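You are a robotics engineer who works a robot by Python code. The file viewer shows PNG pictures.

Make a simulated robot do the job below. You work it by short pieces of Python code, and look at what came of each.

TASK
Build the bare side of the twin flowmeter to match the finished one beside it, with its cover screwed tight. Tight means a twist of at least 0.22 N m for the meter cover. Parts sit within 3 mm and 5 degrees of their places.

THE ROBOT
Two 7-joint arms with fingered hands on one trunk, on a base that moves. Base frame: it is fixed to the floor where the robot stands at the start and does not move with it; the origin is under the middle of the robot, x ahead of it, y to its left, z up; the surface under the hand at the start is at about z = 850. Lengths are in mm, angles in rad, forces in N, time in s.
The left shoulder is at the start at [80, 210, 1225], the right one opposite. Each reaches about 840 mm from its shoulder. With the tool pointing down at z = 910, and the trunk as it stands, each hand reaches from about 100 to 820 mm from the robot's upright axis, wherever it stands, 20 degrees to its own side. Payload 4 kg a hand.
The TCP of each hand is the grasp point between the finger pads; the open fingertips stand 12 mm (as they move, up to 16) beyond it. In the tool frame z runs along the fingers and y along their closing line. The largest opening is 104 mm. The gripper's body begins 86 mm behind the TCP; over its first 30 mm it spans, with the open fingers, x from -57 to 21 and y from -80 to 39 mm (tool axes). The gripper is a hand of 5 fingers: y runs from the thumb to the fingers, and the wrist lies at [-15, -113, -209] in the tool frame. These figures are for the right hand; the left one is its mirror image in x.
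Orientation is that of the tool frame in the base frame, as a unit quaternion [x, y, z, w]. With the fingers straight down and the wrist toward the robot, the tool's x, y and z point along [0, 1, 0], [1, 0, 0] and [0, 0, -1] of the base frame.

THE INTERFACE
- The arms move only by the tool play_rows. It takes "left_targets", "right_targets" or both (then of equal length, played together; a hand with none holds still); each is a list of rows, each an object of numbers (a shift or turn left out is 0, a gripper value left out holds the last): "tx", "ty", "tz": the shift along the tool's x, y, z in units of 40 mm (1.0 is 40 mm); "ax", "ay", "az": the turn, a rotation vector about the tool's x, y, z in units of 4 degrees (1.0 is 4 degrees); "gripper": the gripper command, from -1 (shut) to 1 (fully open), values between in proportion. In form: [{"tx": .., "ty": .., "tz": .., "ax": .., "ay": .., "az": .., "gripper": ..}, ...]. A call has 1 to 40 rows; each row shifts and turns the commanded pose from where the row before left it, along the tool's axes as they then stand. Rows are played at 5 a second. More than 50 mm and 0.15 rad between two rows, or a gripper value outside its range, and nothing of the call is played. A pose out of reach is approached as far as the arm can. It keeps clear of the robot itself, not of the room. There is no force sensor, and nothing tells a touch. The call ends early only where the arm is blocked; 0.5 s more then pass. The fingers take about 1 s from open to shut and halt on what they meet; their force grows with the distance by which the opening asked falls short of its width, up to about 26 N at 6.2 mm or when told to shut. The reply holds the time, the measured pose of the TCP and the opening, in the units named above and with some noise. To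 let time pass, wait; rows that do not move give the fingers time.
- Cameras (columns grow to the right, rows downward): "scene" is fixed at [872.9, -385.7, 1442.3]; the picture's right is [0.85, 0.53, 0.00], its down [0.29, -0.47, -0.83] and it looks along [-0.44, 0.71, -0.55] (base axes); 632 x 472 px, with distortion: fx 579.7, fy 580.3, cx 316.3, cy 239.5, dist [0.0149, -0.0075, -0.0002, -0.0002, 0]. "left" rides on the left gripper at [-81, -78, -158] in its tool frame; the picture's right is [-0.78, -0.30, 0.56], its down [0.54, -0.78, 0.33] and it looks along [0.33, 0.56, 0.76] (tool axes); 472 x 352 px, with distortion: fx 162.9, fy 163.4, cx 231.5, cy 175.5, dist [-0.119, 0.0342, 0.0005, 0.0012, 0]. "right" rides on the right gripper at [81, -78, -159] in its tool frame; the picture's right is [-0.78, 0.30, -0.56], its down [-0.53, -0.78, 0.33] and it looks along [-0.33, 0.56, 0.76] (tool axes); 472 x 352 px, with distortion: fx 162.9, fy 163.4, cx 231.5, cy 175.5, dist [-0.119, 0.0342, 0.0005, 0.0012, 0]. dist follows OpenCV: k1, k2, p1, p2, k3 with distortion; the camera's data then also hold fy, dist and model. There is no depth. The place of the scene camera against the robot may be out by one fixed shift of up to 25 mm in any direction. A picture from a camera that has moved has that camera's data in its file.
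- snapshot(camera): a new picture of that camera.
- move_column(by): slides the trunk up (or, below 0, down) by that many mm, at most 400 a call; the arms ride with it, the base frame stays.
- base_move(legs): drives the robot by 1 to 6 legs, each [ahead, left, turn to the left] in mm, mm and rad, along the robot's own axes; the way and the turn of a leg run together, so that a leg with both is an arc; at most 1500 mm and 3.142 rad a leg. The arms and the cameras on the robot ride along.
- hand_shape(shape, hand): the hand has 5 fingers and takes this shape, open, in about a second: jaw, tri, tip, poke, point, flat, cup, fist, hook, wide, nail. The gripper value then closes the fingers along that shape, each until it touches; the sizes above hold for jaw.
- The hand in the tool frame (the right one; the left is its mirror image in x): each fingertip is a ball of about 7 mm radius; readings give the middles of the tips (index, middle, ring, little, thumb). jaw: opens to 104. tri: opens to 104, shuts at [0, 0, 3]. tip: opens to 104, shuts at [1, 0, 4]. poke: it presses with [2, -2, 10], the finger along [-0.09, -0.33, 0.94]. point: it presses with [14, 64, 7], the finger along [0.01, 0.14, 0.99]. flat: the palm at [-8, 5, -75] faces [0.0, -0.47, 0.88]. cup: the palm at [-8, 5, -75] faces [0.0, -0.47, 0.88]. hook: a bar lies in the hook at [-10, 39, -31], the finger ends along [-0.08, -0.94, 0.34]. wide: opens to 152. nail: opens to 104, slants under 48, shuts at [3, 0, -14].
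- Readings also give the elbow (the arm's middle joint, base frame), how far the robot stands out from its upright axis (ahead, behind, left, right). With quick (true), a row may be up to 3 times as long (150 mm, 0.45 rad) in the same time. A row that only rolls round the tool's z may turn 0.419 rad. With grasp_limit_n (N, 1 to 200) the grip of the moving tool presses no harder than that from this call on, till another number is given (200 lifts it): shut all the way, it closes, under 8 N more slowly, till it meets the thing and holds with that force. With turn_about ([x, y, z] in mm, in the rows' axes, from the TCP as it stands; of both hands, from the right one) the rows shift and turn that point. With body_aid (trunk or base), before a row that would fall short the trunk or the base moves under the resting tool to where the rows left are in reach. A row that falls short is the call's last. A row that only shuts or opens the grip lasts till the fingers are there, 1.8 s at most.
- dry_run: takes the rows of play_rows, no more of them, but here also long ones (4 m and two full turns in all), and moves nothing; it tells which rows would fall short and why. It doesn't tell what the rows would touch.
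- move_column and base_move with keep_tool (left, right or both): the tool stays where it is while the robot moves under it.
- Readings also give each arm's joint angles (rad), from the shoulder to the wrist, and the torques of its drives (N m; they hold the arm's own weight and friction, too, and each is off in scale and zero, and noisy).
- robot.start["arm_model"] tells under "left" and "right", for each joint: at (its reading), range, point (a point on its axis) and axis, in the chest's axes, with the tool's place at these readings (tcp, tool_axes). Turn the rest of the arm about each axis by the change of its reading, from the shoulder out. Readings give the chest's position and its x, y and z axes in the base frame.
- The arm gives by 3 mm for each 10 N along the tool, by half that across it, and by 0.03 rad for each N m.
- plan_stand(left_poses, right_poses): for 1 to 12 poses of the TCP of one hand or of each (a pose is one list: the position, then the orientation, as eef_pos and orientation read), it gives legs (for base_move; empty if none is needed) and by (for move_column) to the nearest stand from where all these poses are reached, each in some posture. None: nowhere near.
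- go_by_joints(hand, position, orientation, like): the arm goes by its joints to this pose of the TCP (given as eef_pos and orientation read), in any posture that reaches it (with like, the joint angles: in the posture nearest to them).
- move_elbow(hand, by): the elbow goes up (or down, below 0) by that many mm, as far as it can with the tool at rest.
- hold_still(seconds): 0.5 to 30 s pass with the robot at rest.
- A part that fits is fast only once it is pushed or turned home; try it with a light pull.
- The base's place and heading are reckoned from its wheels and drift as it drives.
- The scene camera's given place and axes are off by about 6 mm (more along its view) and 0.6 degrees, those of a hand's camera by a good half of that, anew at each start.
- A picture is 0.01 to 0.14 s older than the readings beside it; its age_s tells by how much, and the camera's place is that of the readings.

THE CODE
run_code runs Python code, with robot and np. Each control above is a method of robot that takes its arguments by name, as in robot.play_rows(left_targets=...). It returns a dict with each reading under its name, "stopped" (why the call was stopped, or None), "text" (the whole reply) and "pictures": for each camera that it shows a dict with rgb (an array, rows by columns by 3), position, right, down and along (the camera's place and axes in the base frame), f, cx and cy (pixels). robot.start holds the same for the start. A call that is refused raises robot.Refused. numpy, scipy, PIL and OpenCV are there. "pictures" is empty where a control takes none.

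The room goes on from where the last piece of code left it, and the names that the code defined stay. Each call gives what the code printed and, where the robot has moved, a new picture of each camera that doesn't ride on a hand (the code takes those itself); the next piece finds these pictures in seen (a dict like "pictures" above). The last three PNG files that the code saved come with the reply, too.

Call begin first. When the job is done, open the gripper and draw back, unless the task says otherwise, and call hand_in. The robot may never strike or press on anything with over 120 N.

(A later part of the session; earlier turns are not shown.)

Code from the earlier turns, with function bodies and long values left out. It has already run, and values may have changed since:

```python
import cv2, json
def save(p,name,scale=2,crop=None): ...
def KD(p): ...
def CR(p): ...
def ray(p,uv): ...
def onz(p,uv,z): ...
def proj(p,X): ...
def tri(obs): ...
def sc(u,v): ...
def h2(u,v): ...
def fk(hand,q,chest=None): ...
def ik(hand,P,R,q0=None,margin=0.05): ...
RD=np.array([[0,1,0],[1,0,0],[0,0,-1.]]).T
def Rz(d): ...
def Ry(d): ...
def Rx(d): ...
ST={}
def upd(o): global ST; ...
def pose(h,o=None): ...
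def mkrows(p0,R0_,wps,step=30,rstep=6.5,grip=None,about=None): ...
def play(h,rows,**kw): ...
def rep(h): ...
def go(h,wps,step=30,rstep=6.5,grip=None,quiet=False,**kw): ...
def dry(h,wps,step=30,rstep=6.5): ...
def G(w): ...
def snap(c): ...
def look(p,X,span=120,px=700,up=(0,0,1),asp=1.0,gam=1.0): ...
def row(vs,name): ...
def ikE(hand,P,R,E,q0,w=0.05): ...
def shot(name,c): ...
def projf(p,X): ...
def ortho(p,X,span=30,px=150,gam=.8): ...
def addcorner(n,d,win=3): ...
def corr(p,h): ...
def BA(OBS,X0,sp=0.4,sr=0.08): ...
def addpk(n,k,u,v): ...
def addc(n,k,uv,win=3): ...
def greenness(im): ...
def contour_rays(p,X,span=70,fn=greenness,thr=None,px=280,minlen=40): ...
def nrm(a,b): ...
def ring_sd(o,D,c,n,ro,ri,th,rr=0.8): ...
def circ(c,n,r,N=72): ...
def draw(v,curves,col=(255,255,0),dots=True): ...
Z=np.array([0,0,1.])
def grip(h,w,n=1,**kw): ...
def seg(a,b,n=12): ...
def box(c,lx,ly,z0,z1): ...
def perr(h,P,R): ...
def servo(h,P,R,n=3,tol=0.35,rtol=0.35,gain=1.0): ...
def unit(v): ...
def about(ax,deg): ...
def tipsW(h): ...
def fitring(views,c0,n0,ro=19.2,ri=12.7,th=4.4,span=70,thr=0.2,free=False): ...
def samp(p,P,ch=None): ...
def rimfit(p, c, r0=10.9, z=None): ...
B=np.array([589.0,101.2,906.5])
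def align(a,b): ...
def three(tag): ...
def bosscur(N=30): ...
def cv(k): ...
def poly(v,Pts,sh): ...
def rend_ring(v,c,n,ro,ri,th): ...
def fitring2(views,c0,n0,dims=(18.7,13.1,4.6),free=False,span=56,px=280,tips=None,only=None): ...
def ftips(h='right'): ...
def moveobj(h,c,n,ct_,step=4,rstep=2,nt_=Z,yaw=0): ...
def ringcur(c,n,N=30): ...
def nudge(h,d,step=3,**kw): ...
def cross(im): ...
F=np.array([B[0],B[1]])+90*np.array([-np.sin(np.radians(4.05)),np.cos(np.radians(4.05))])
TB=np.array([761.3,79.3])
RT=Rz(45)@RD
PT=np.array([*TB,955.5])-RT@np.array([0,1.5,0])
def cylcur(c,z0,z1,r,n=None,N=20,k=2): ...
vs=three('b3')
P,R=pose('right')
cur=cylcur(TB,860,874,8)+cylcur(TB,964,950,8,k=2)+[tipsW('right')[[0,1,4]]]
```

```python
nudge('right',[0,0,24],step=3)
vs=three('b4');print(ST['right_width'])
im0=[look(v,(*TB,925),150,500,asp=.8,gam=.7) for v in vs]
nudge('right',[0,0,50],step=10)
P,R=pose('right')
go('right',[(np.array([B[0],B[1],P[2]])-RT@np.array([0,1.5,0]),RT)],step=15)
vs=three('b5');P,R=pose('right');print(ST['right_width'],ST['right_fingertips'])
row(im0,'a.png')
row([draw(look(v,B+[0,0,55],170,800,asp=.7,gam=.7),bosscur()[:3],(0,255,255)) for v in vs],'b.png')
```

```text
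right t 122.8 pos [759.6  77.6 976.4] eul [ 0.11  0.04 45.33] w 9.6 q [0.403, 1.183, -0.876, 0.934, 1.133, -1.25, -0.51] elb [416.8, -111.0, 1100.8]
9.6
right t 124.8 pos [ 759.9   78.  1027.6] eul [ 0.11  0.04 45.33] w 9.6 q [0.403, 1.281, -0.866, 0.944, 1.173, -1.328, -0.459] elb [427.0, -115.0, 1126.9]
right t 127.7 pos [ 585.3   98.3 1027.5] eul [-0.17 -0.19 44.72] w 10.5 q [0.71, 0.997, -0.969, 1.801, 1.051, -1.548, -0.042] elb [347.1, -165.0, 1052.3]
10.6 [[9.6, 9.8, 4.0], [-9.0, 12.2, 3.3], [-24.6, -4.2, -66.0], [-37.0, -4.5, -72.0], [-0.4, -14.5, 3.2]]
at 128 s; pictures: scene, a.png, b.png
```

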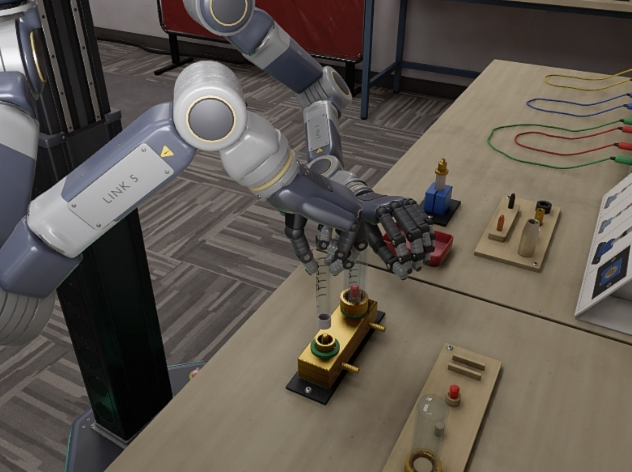

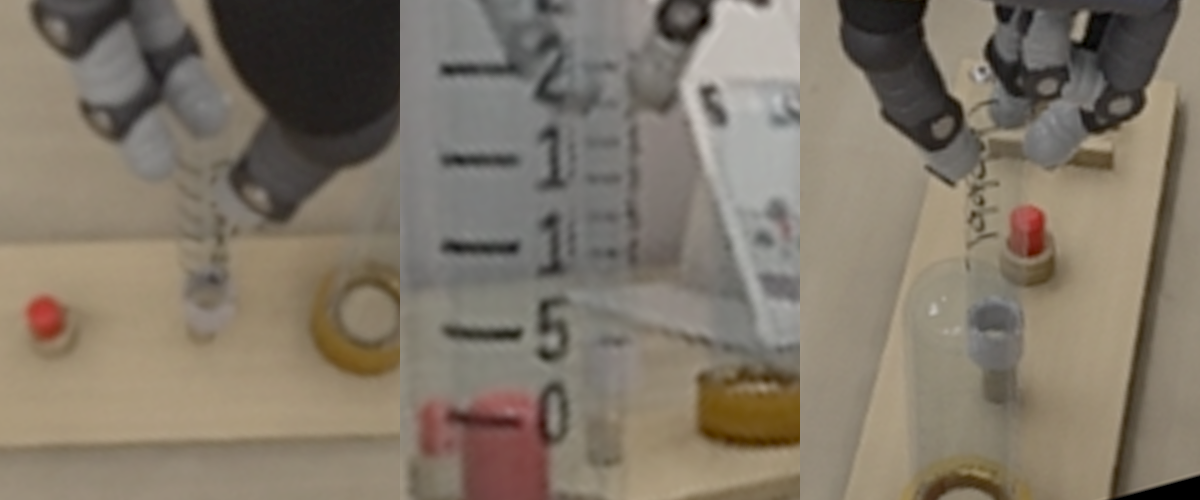

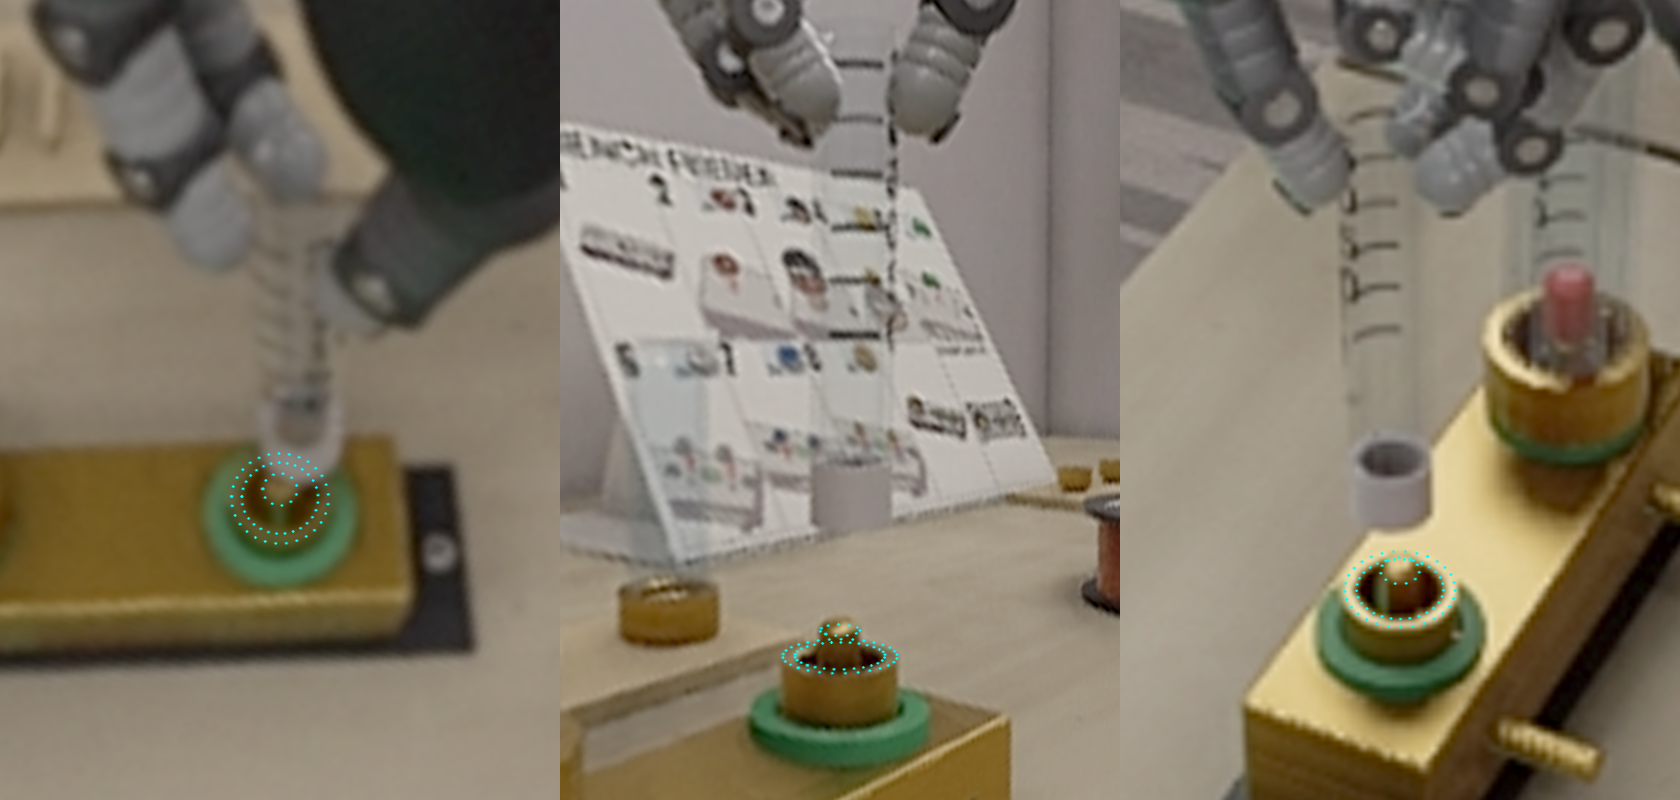

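```python
lv=[look(v,B+[0,0,55],170,800,asp=.7,gam=.7) for v in vs]
ft,e=tri([(lv[0],(301,412)),(lv[1],(292,463)),(lv[2],(272,458))]);print(ft,e)
tp=P+R@np.array([0,0.8,3.5]);print(tp)
ax=unit(tp-ft);print(ax)
def tubecur(ft,ax): return [circ(ft+ax*h,ax,8.2,24) for h in (-14,0,45,90.5)]
row([draw(look(v,ft+[0,0,38],130,900,asp=.45,gam=.7),tubecur(ft,ax)) for v in vs],'a.png')
def unwrap(p,c0,ax,r,h0,h1,a0=60,a1=260,s=4,hs=8):
    A=np.radians(np.arange(a0,a1,1/s*1.0));Hh=np.arange(h1,h0,-1/hs)
    Q=align(Z,ax);a,h=np.meshgrid(A,Hh)
    Pp=np.stack([r*np.cos(a),r*np.sin(a),h],-1)@Q.T+c0
    m=projf(p,Pp).astype(np.float32);im=cv2.remap(np.ascontiguousarray(p['rgb']),m[...,0],m[...,1],cv2.INTER_CUBIC)
    im=(255*(im/255.)**.7).astype(np.uint8)
    for d in range(a0,a1,20):
        cv2.line(im,(int((d-a0)*s),0),(int((d-a0)*s),14),(255,255,0),1);cv2.putText(im,str(d),(int((d-a0)*s)+2,12),0,.4,(255,255,0))
    return im
row([unwrap(vs[1],np.array([*F,890.5]),Z,8.2,30,105),unwrap(vs[1],ft-14*ax,ax,8.2,30,105)],'b.png')
```

```text
[590.86  96.25 948.61] [[1.0, 6.8], [-2.6, -5.5], [3.3, 3.3]]
[ 586.18   98.86 1024.1 ]
[-0.06  0.03  1.  ]
at 128 s; pictures: a.png, b.png
```

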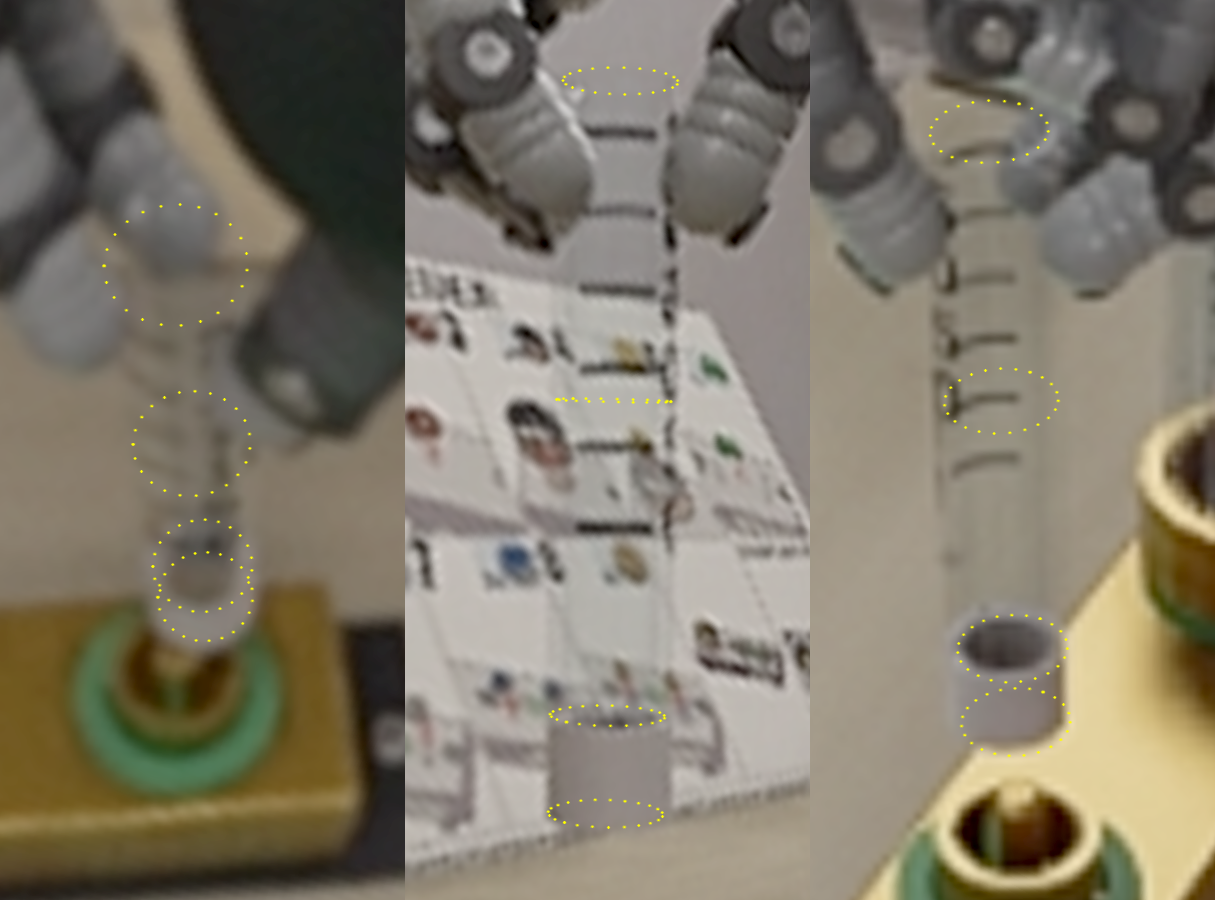

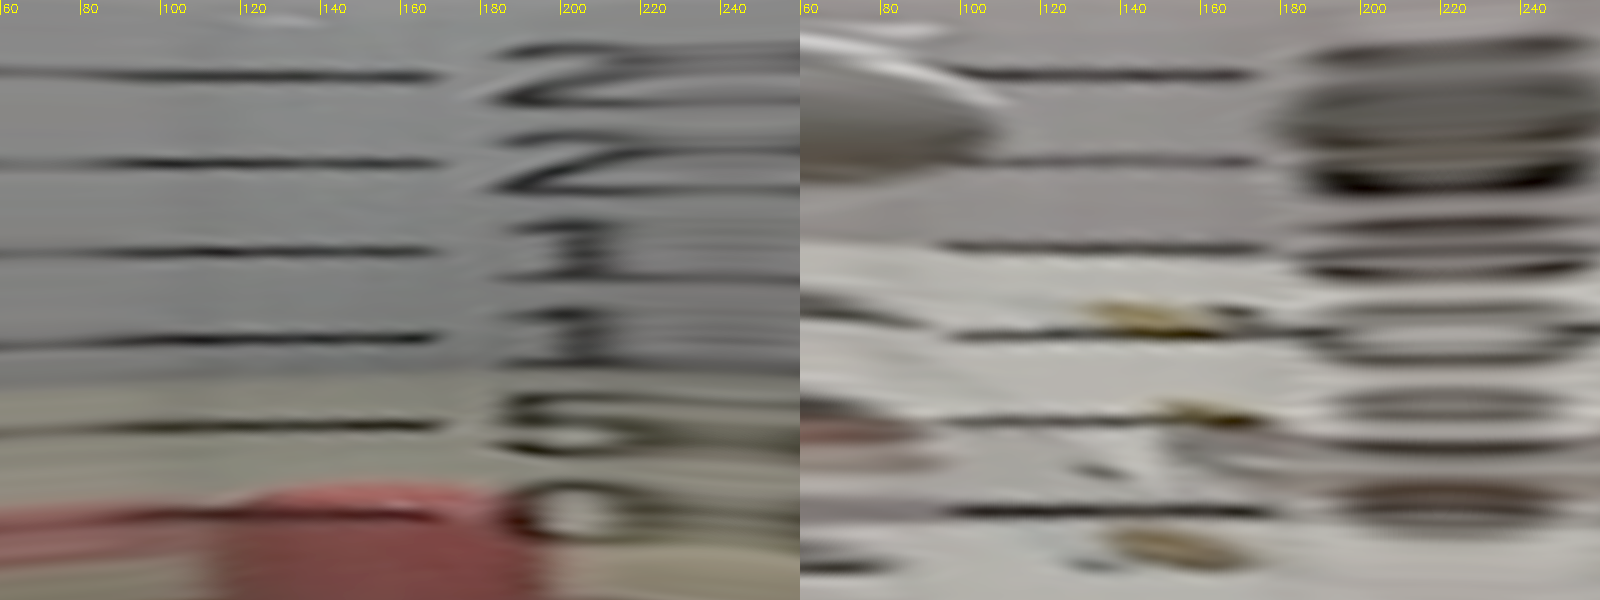

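```python
lv=[look(v,ft+[0,0,38],130,900,asp=.45,gam=.7) for v in vs]
pts=[]
for a,b in zip([(172,527),(173,447),(174,368),(175,290)],[(207,457),(207,396),(207,337),(205,277)]):
    X,e=tri([(lv[1],a),(lv[2],b)]);print(X,e);pts.append(X)
print(tri([(lv[1],(203,718)),(lv[2],(197,643))]))
ft2=tri([(lv[1],(203,718)),(lv[2],(197,643))])[0]
row([draw(look(v,ft2+[0,0,-20],60,560,gam=.7),[circ(ft2+Z*h,Z,8.4,24) for h in (-14,0)]+bosscur()[:3]) for v in vs],'a.png')
```

```text
[585.32 107.54 975.21] [[1.7, 0.5], [1.5, -0.6]]
[584.88 108.   986.14] [[0.6, 0.2], [0.6, -0.3]]
[584.81 107.99 996.99] [[0.2, 0.1], [0.1, -0.1]]
[ 584.43  108.13 1007.66] [[0.5, 0.2], [0.4, -0.2]]
(array([589.56,  97.22, 948.31]), [[0.9, 0.2], [0.8, -0.3]])
at 128 s; pictures: a.png
```

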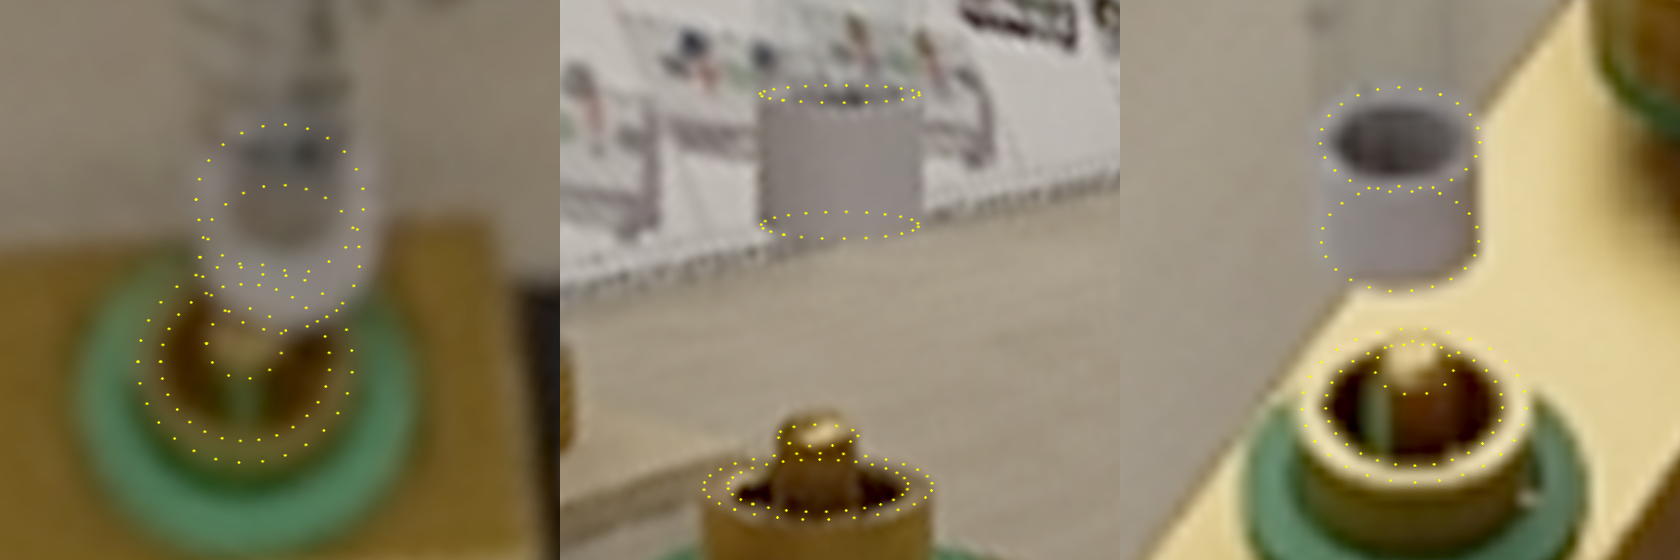

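```python
ax=unit([-0.04,0.025,1]);fb=np.array([589.7,96.9,948.3])-14*ax
moveobj('right',fb,ax,[B[0],B[1],917],yaw=-7,step=3,rstep=1.5)
vs=three('b6')
def footcur(fb,ax=Z): return [circ(np.array(fb)+ax*h,ax,8.4,24) for h in (0,14)]
lv=[look(v,B+[0,0,12],50,560,gam=.7) for v in vs]
row([draw(draw(v,footcur([B[0],B[1],917])),bosscur()[:2],(0,255,255)) for v in lv],'a.png')
row([draw(look(v,B+[0,0,60],130,900,asp=.45,gam=.7),[circ([B[0],B[1],917+h],Z,8.3,24) for h in (0,14,59,104.5)]) for v in vs],'b.png')
```

```text
right t 129.6 pos [ 589.3  103.6 1010.2] eul [ 2.36  0.13 37.8 ] w 10.6 q [0.702, 0.944, -0.993, 1.803, 0.958, -1.527, 0.075] elb [341.7, -155.7, 1041.1]
at 130 s; pictures: scene, a.png, b.png
```

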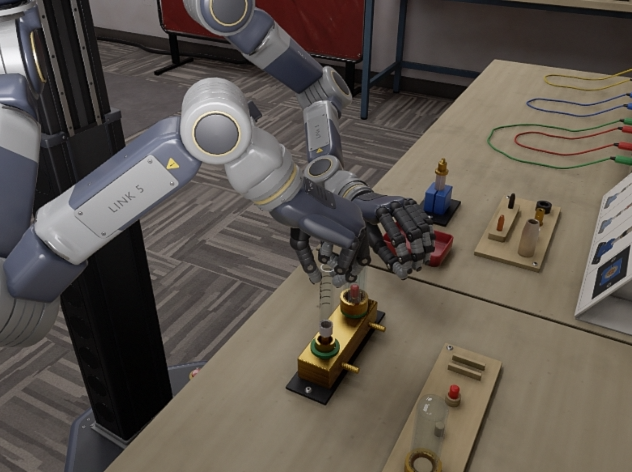

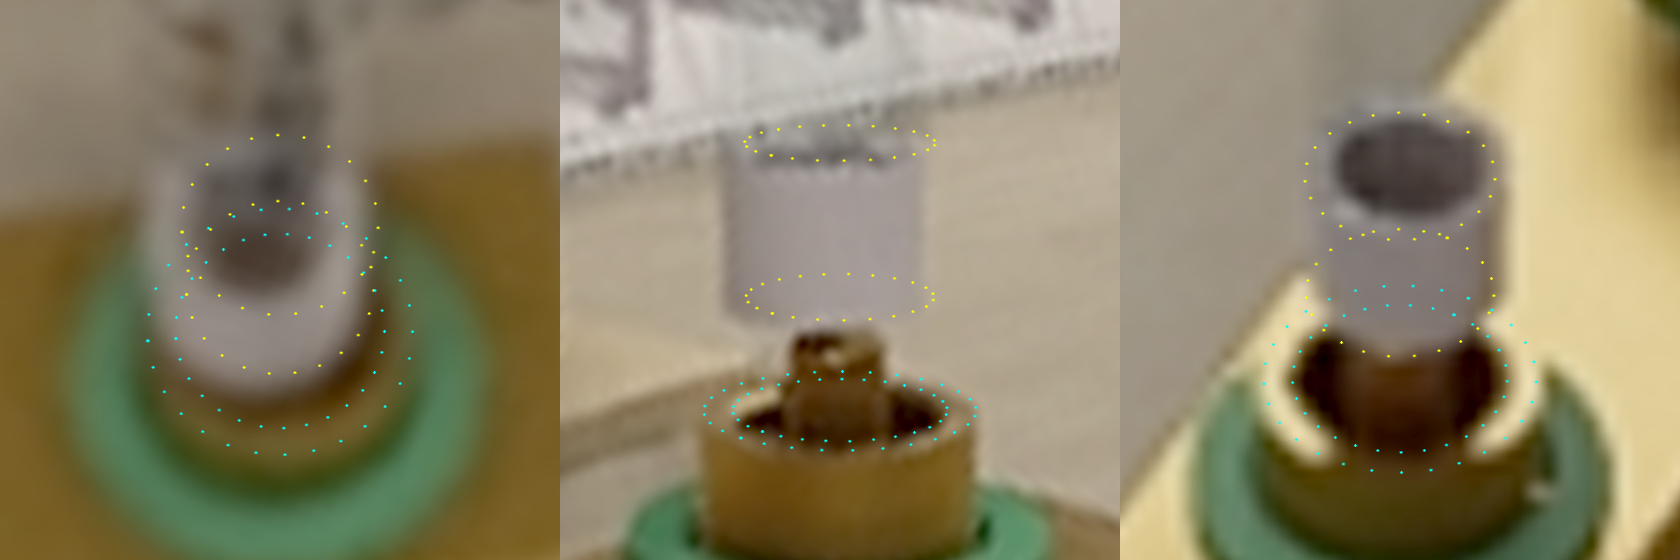

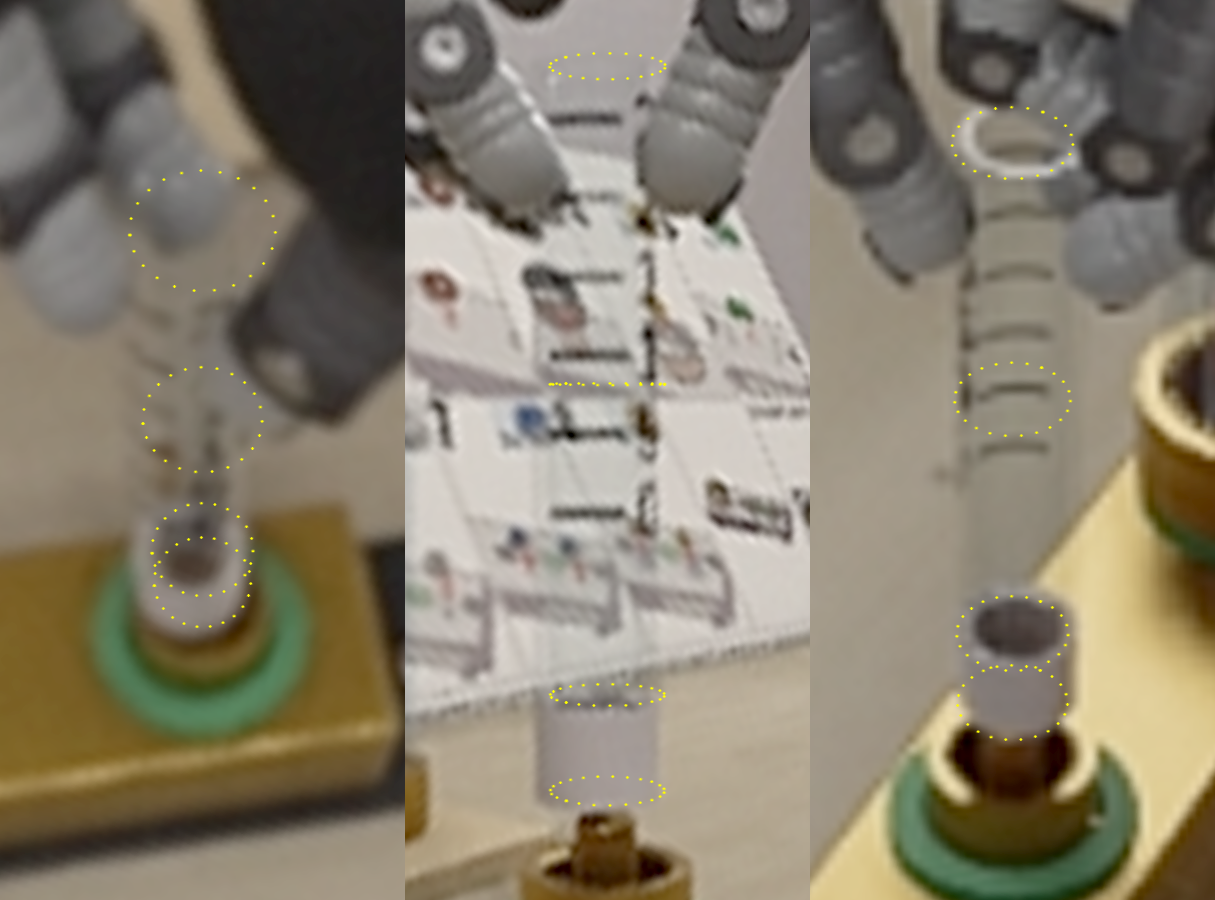

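```python
nudge('right',[0.1,-2.0,0],step=1);nudge('right',[0,0,-7],step=1.5)
vs=three('b7')
lv=[look(v,B+[0,0,8],50,560,gam=.7) for v in vs]
row([draw(draw(v,footcur([B[0],B[1],910])),bosscur()[:2],(0,255,255)) for v in lv],'a.png')
```

```text
right t 130.8 pos [ 590.2  101.4 1009.2] eul [ 2.15  0.03 37.79] w 10.3 q [0.709, 0.942, -0.991, 1.803, 0.962, -1.527, 0.066] elb [340.4, -157.4, 1041.7]
right t 132.1 pos [ 591.1   99.2 1002.7] eul [ 2.2   0.19 37.8 ] w 10.2 q [0.717, 0.923, -1.002, 1.803, 0.948, -1.515, 0.054] elb [334.7, -158.1, 1037.2]
at 133 s; pictures: scene, a.png
```

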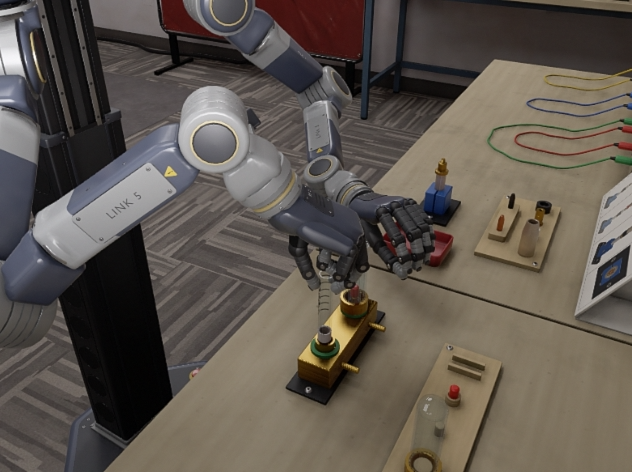

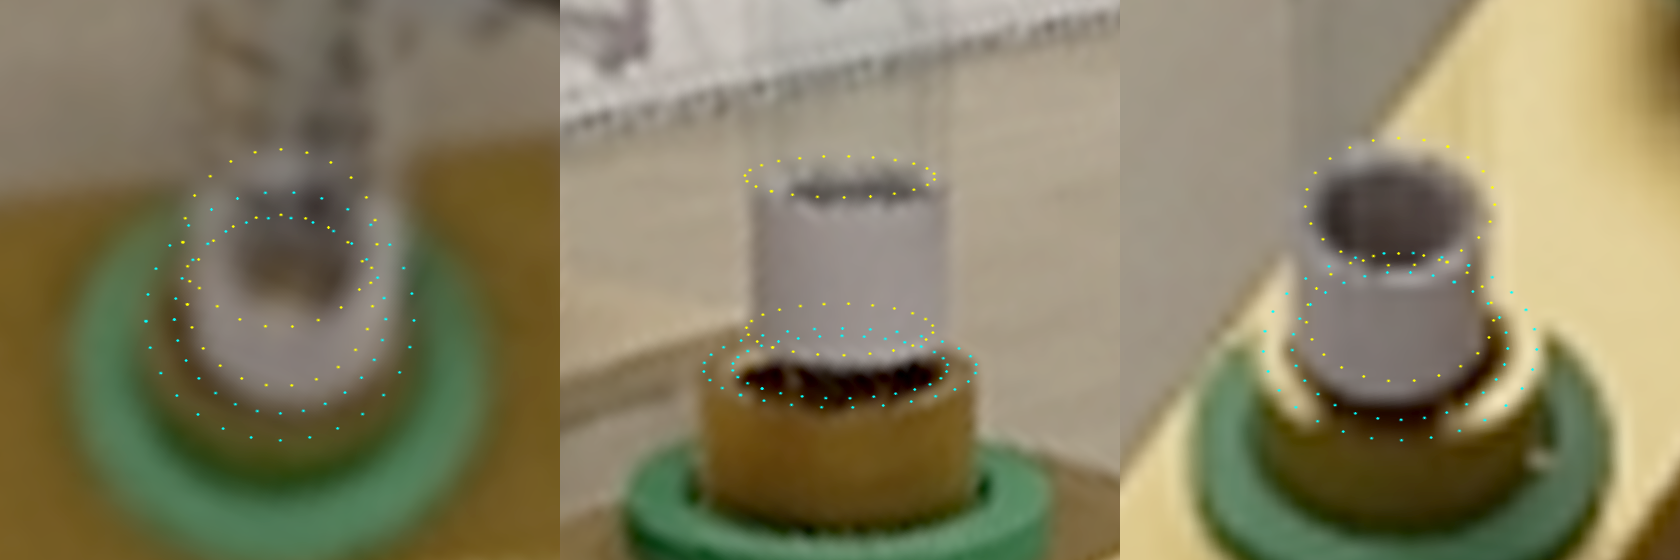

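```python
nudge('right',[0.3,1.0,-0.5],step=1)
vs=three('b8')
lv=[look(v,B+[0,0,8],50,560,gam=.7) for v in vs]
row([draw(draw(v,footcur([B[0],B[1],908.5])),bosscur()[:2],(0,255,255)) for v in lv],'a.png')
```

```text
right t 133.3 pos [ 590.   102.7 1000.9] eul [ 2.2   0.19 37.8 ] w 10.2 q [0.712, 0.922, -1.004, 1.803, 0.944, -1.513, 0.058] elb [334.9, -154.9, 1032.4]
at 134 s; pictures: scene, a.png
```

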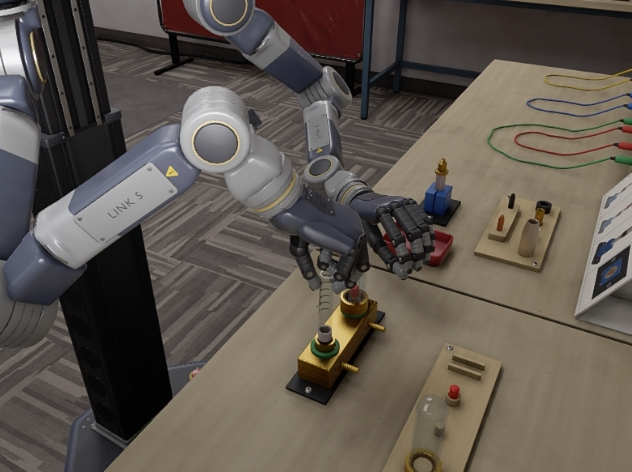

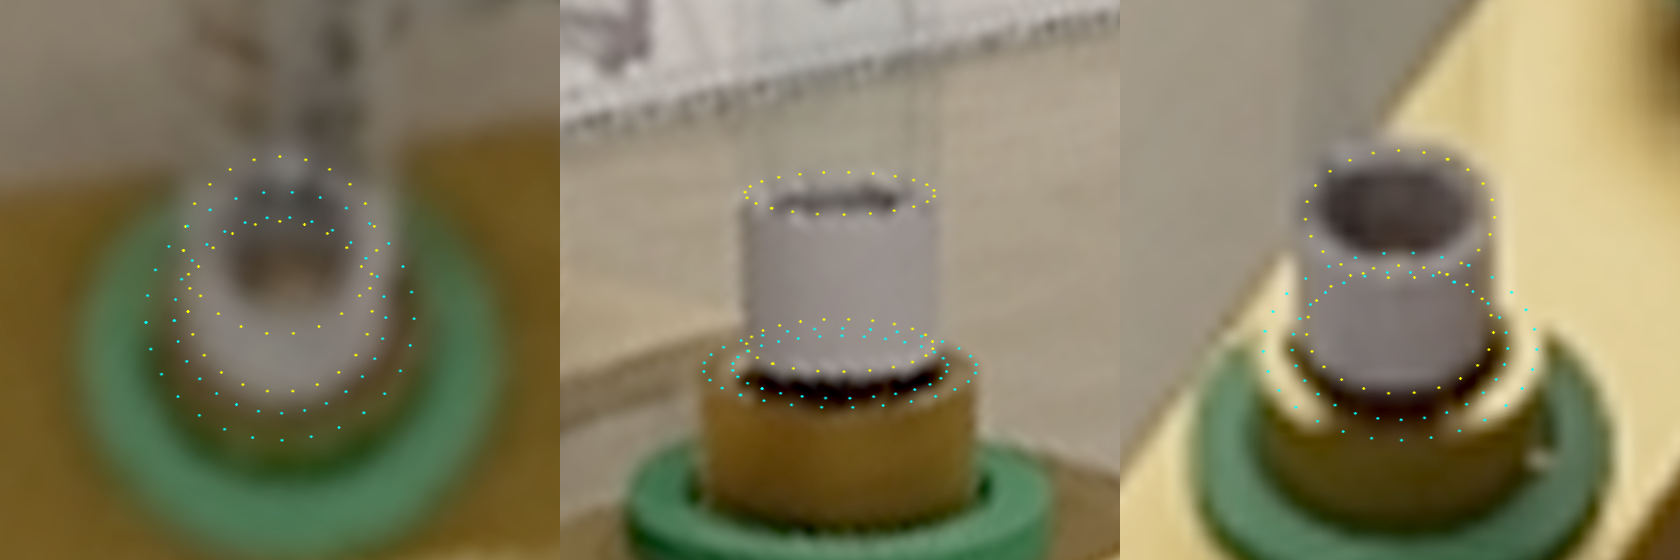

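```python
nudge('right',[0.1,0,-12],step=1.5)
vs=three('b9')
lv=[look(v,B+[0,0,4],50,400,gam=.7) for v in vs]
row([draw(v,bosscur()[:2],(0,255,255)) for v in lv]+[look(vs[1],B+[0,0,45],130,400,gam=.7)],'a.png')
row([unwrap(vs[1],np.array([*F,890.5]),Z,8.2,30,112),unwrap(vs[1],np.array([B[0],B[1],890.5]),Z,8.2,30,112)],'b.png')
```

```text
right t 136.0 pos [590.3 100.6 990.2] eul [ 2.2   0.19 37.8 ] w 8.5 q [0.723, 0.89, -1.023, 1.798, 0.922, -1.492, 0.038] elb [327.2, -153.8, 1027.2]
at 136 s; pictures: scene, a.png, b.png
```

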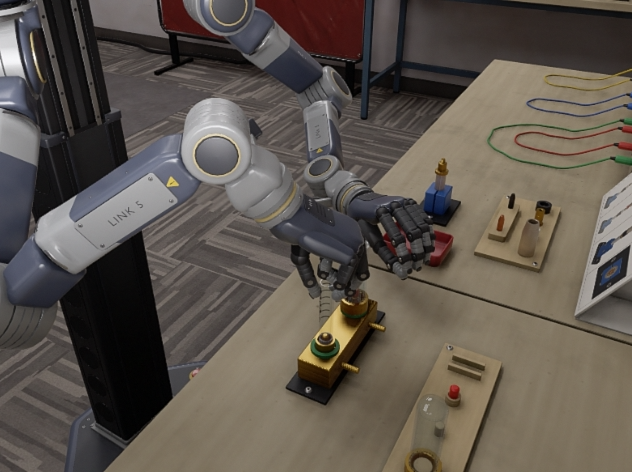

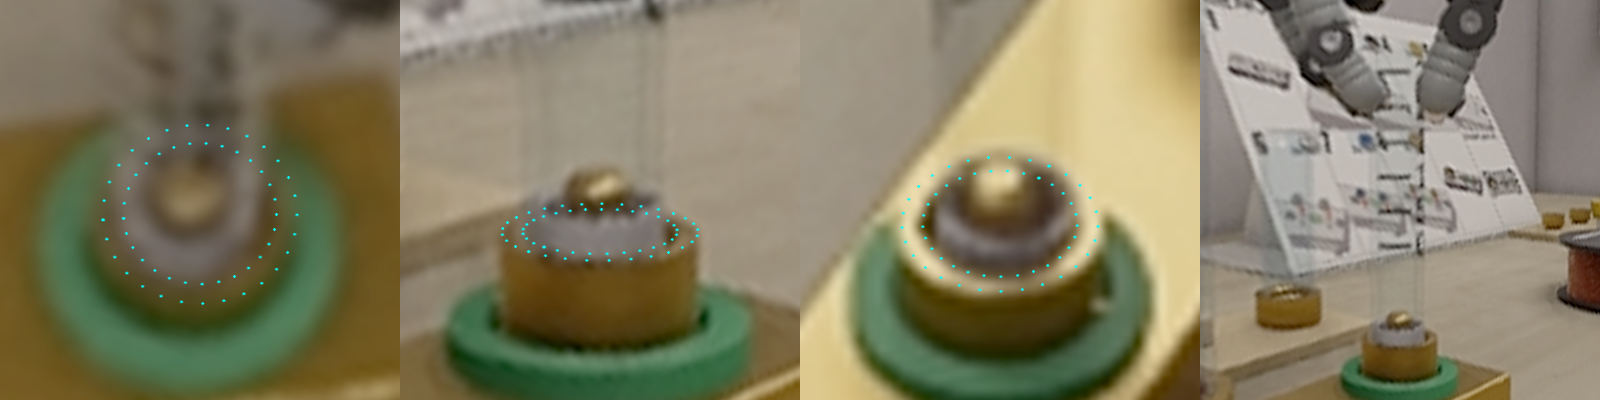

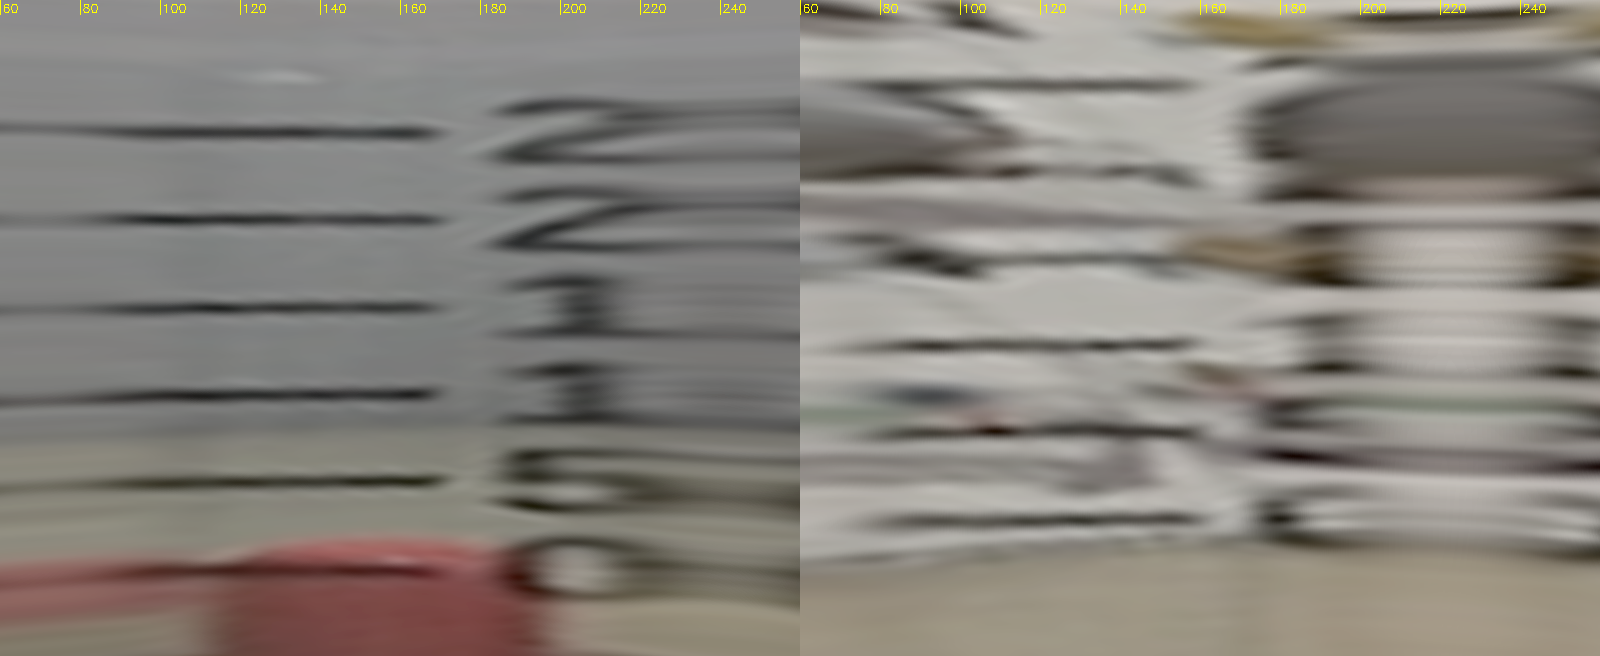

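```python
def planev(p,c,w=16,h0=0,h1=115,s=16,hs=7,gam=1.0,stretch=True):
    o=p['position'];d=np.array([c[0]-o[0],c[1]-o[1],0]);az=np.degrees(np.arctan2(-d[1],-d[0]));d=unit(d);r=np.cross(d,Z)
    u,h=np.meshgrid(np.arange(-w,w,1/s),np.arange(h1,h0,-1/hs))
    Pp=np.array([c[0],c[1],890.5])+u[...,None]*r+h[...,None]*Z
    m=projf(p,Pp).astype(np.float32);im=cv2.remap(np.ascontiguousarray(p['rgb']),m[...,0],m[...,1],cv2.INTER_CUBIC)
    if stretch: im=np.clip((im.astype(float)-40)*1.8,0,255).astype(np.uint8)
    for x in range(-w,w+1,2):
        for y0 in (0,im.shape[0]-12): cv2.line(im,(int((x+w)*s),y0),(int((x+w)*s),y0+(12 if x%8==0 else 5)),(255,255,0),1)
    print('az',round(az%360,1));return im
def avgshot(c_,n=6):
    ps=[snap(c_) for i in range(n)];p=ps[-1];p['rgb']=np.mean([q['rgb'].astype(float) for q in ps],0).round().astype(np.uint8);p['cam']=c_;return cv(p)
pl=avgshot('left')
row([planev(pl,F),planev(pl,B),planev(vs[2],B)],'a.png')
```

```text
az 155.8
az 134.6
az 300.4
at 136 s; pictures: a.png
```

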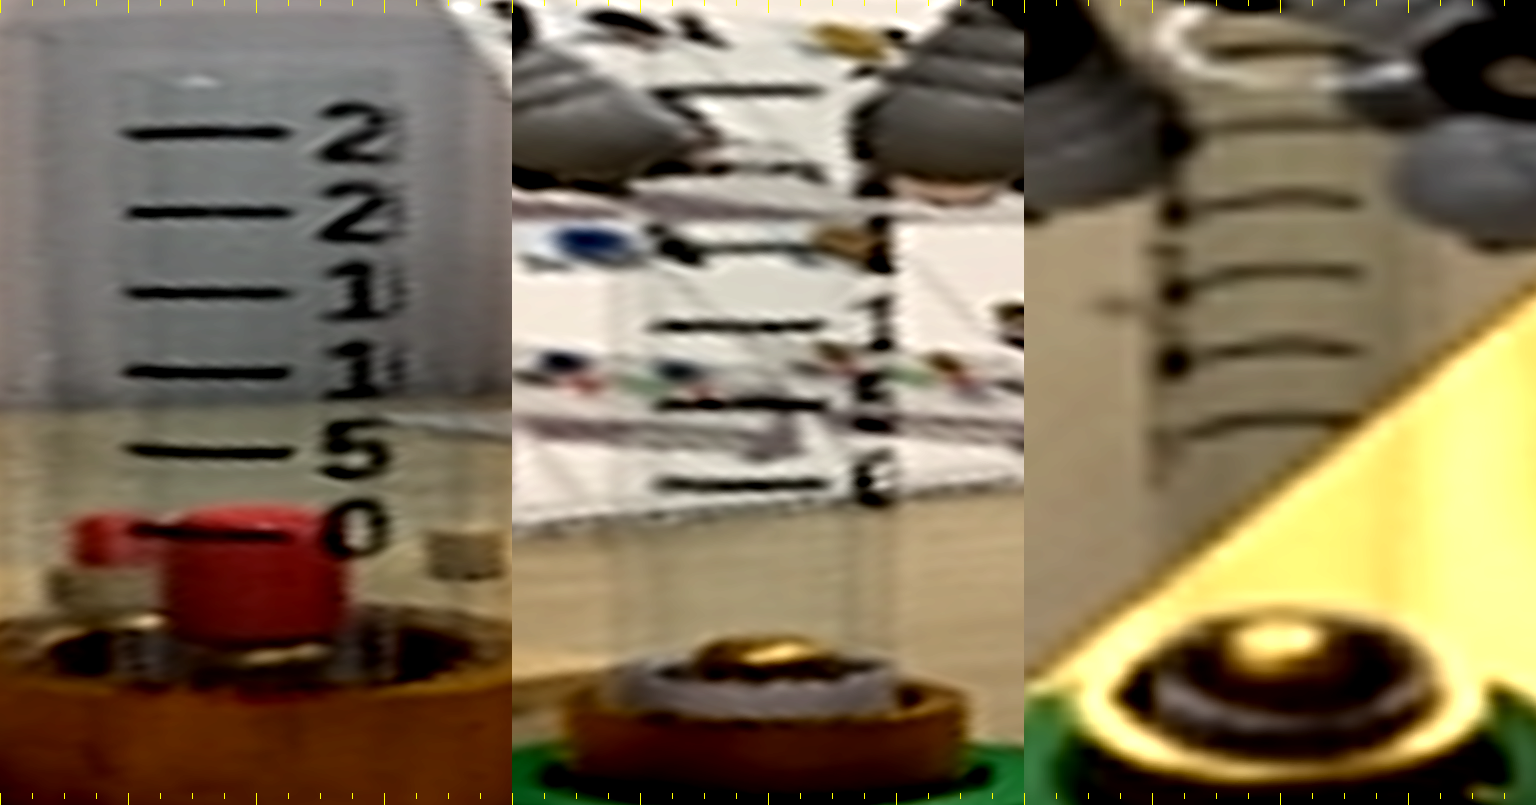

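```python
P,R=pose('right');c=P+R@np.array([0,0.5,3.5])
moveobj('right',c,Z,c+[-0.5,-0.6,-3],yaw=3,step=1,rstep=1)
nudge('right',[0,0,-4.5],step=1)
upd(robot.hold_still(seconds=0.5))
pl=avgshot('left');ps=avgshot('scene')
row([planev(pl,F),planev(pl,B),planev(ps,B)],'a.png');print(ST['right_fingertips'])
```

```text
right t 137.4 pos [589.7 101.3 986.7] eul [ 2.88  0.31 40.67] w 8.2 q [0.728, 0.888, -1.018, 1.773, 0.963, -1.485, -0.026] elb [330.3, -154.0, 1029.5]
right t 138.4 pos [588.6 100.8 984.5] eul [ 2.83  0.16 40.67] w 8.2 q [0.733, 0.88, -1.023, 1.775, 0.958, -1.48, -0.033] elb [328.9, -151.7, 1024.5]
az 155.8
az 134.6
az 300.4
[[7.4, 10.9, 3.7], [-8.9, 12.5, 4.8], [-24.6, -4.2, -66.0], [-37.0, -4.5, -72.0], [0.1, -13.4, 1.6]]
at 139 s; pictures: scene, a.png
```

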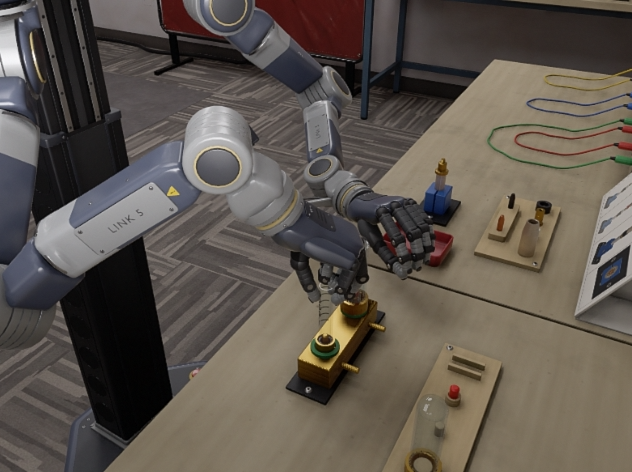

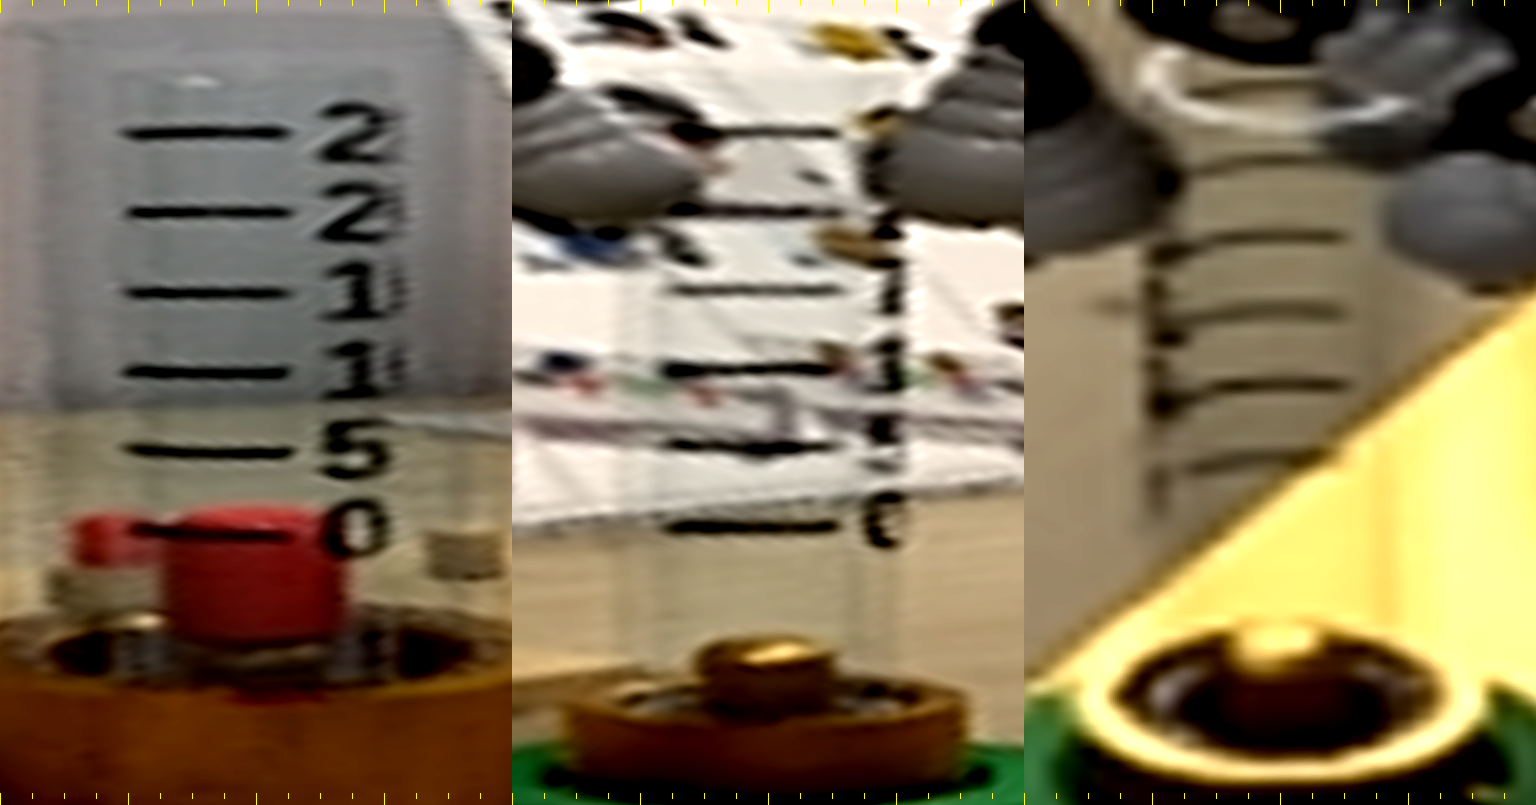

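```python
nudge('right',[0,0,-2],step=1);upd(robot.hold_still(seconds=0.5));p1=avgshot('left',3)
nudge('right',[0,0,2.5],step=1)
grip('right',16,2);grip('right',40,2)
nudge('right',[0,0,45],step=8)
upd(robot.hold_still(seconds=0.5))
pl=avgshot('left');ps=avgshot('scene');pr=avgshot('right')
row([planev(p1,B),planev(pl,B),planev(ps,B)],'a.png')
row([draw(look(v,B+[0,0,45],130,700,asp=.6,gam=.7),[circ([B[0],B[1],995],Z,8.8,24)]) for v in (pr,pl,ps)],'b.png')
```

```text
right t 139.6 pos [589.8 101.5 982.9] eul [ 2.83  0.16 40.67] w 8.1 q [0.733, 0.878, -1.023, 1.772, 0.956, -1.477, -0.035] elb [328.9, -151.7, 1024.5]
right t 140.9 pos [590.1 101.4 983.1] eul [ 2.83  0.16 40.67] w 9.9 q [0.731, 0.88, -1.021, 1.772, 0.958, -1.478, -0.035] elb [328.9, -151.7, 1024.5]
right t 145.2 pos [ 589.5  100.4 1028.6] eul [ 2.83  0.16 40.67] w 38.0 q [0.693, 1.0, -0.951, 1.78, 1.045, -1.559, 0.035] elb [349.8, -163.2, 1053.6]
az 134.6
az 134.6
az 300.4
at 146 s; pictures: scene, a.png, b.png
```

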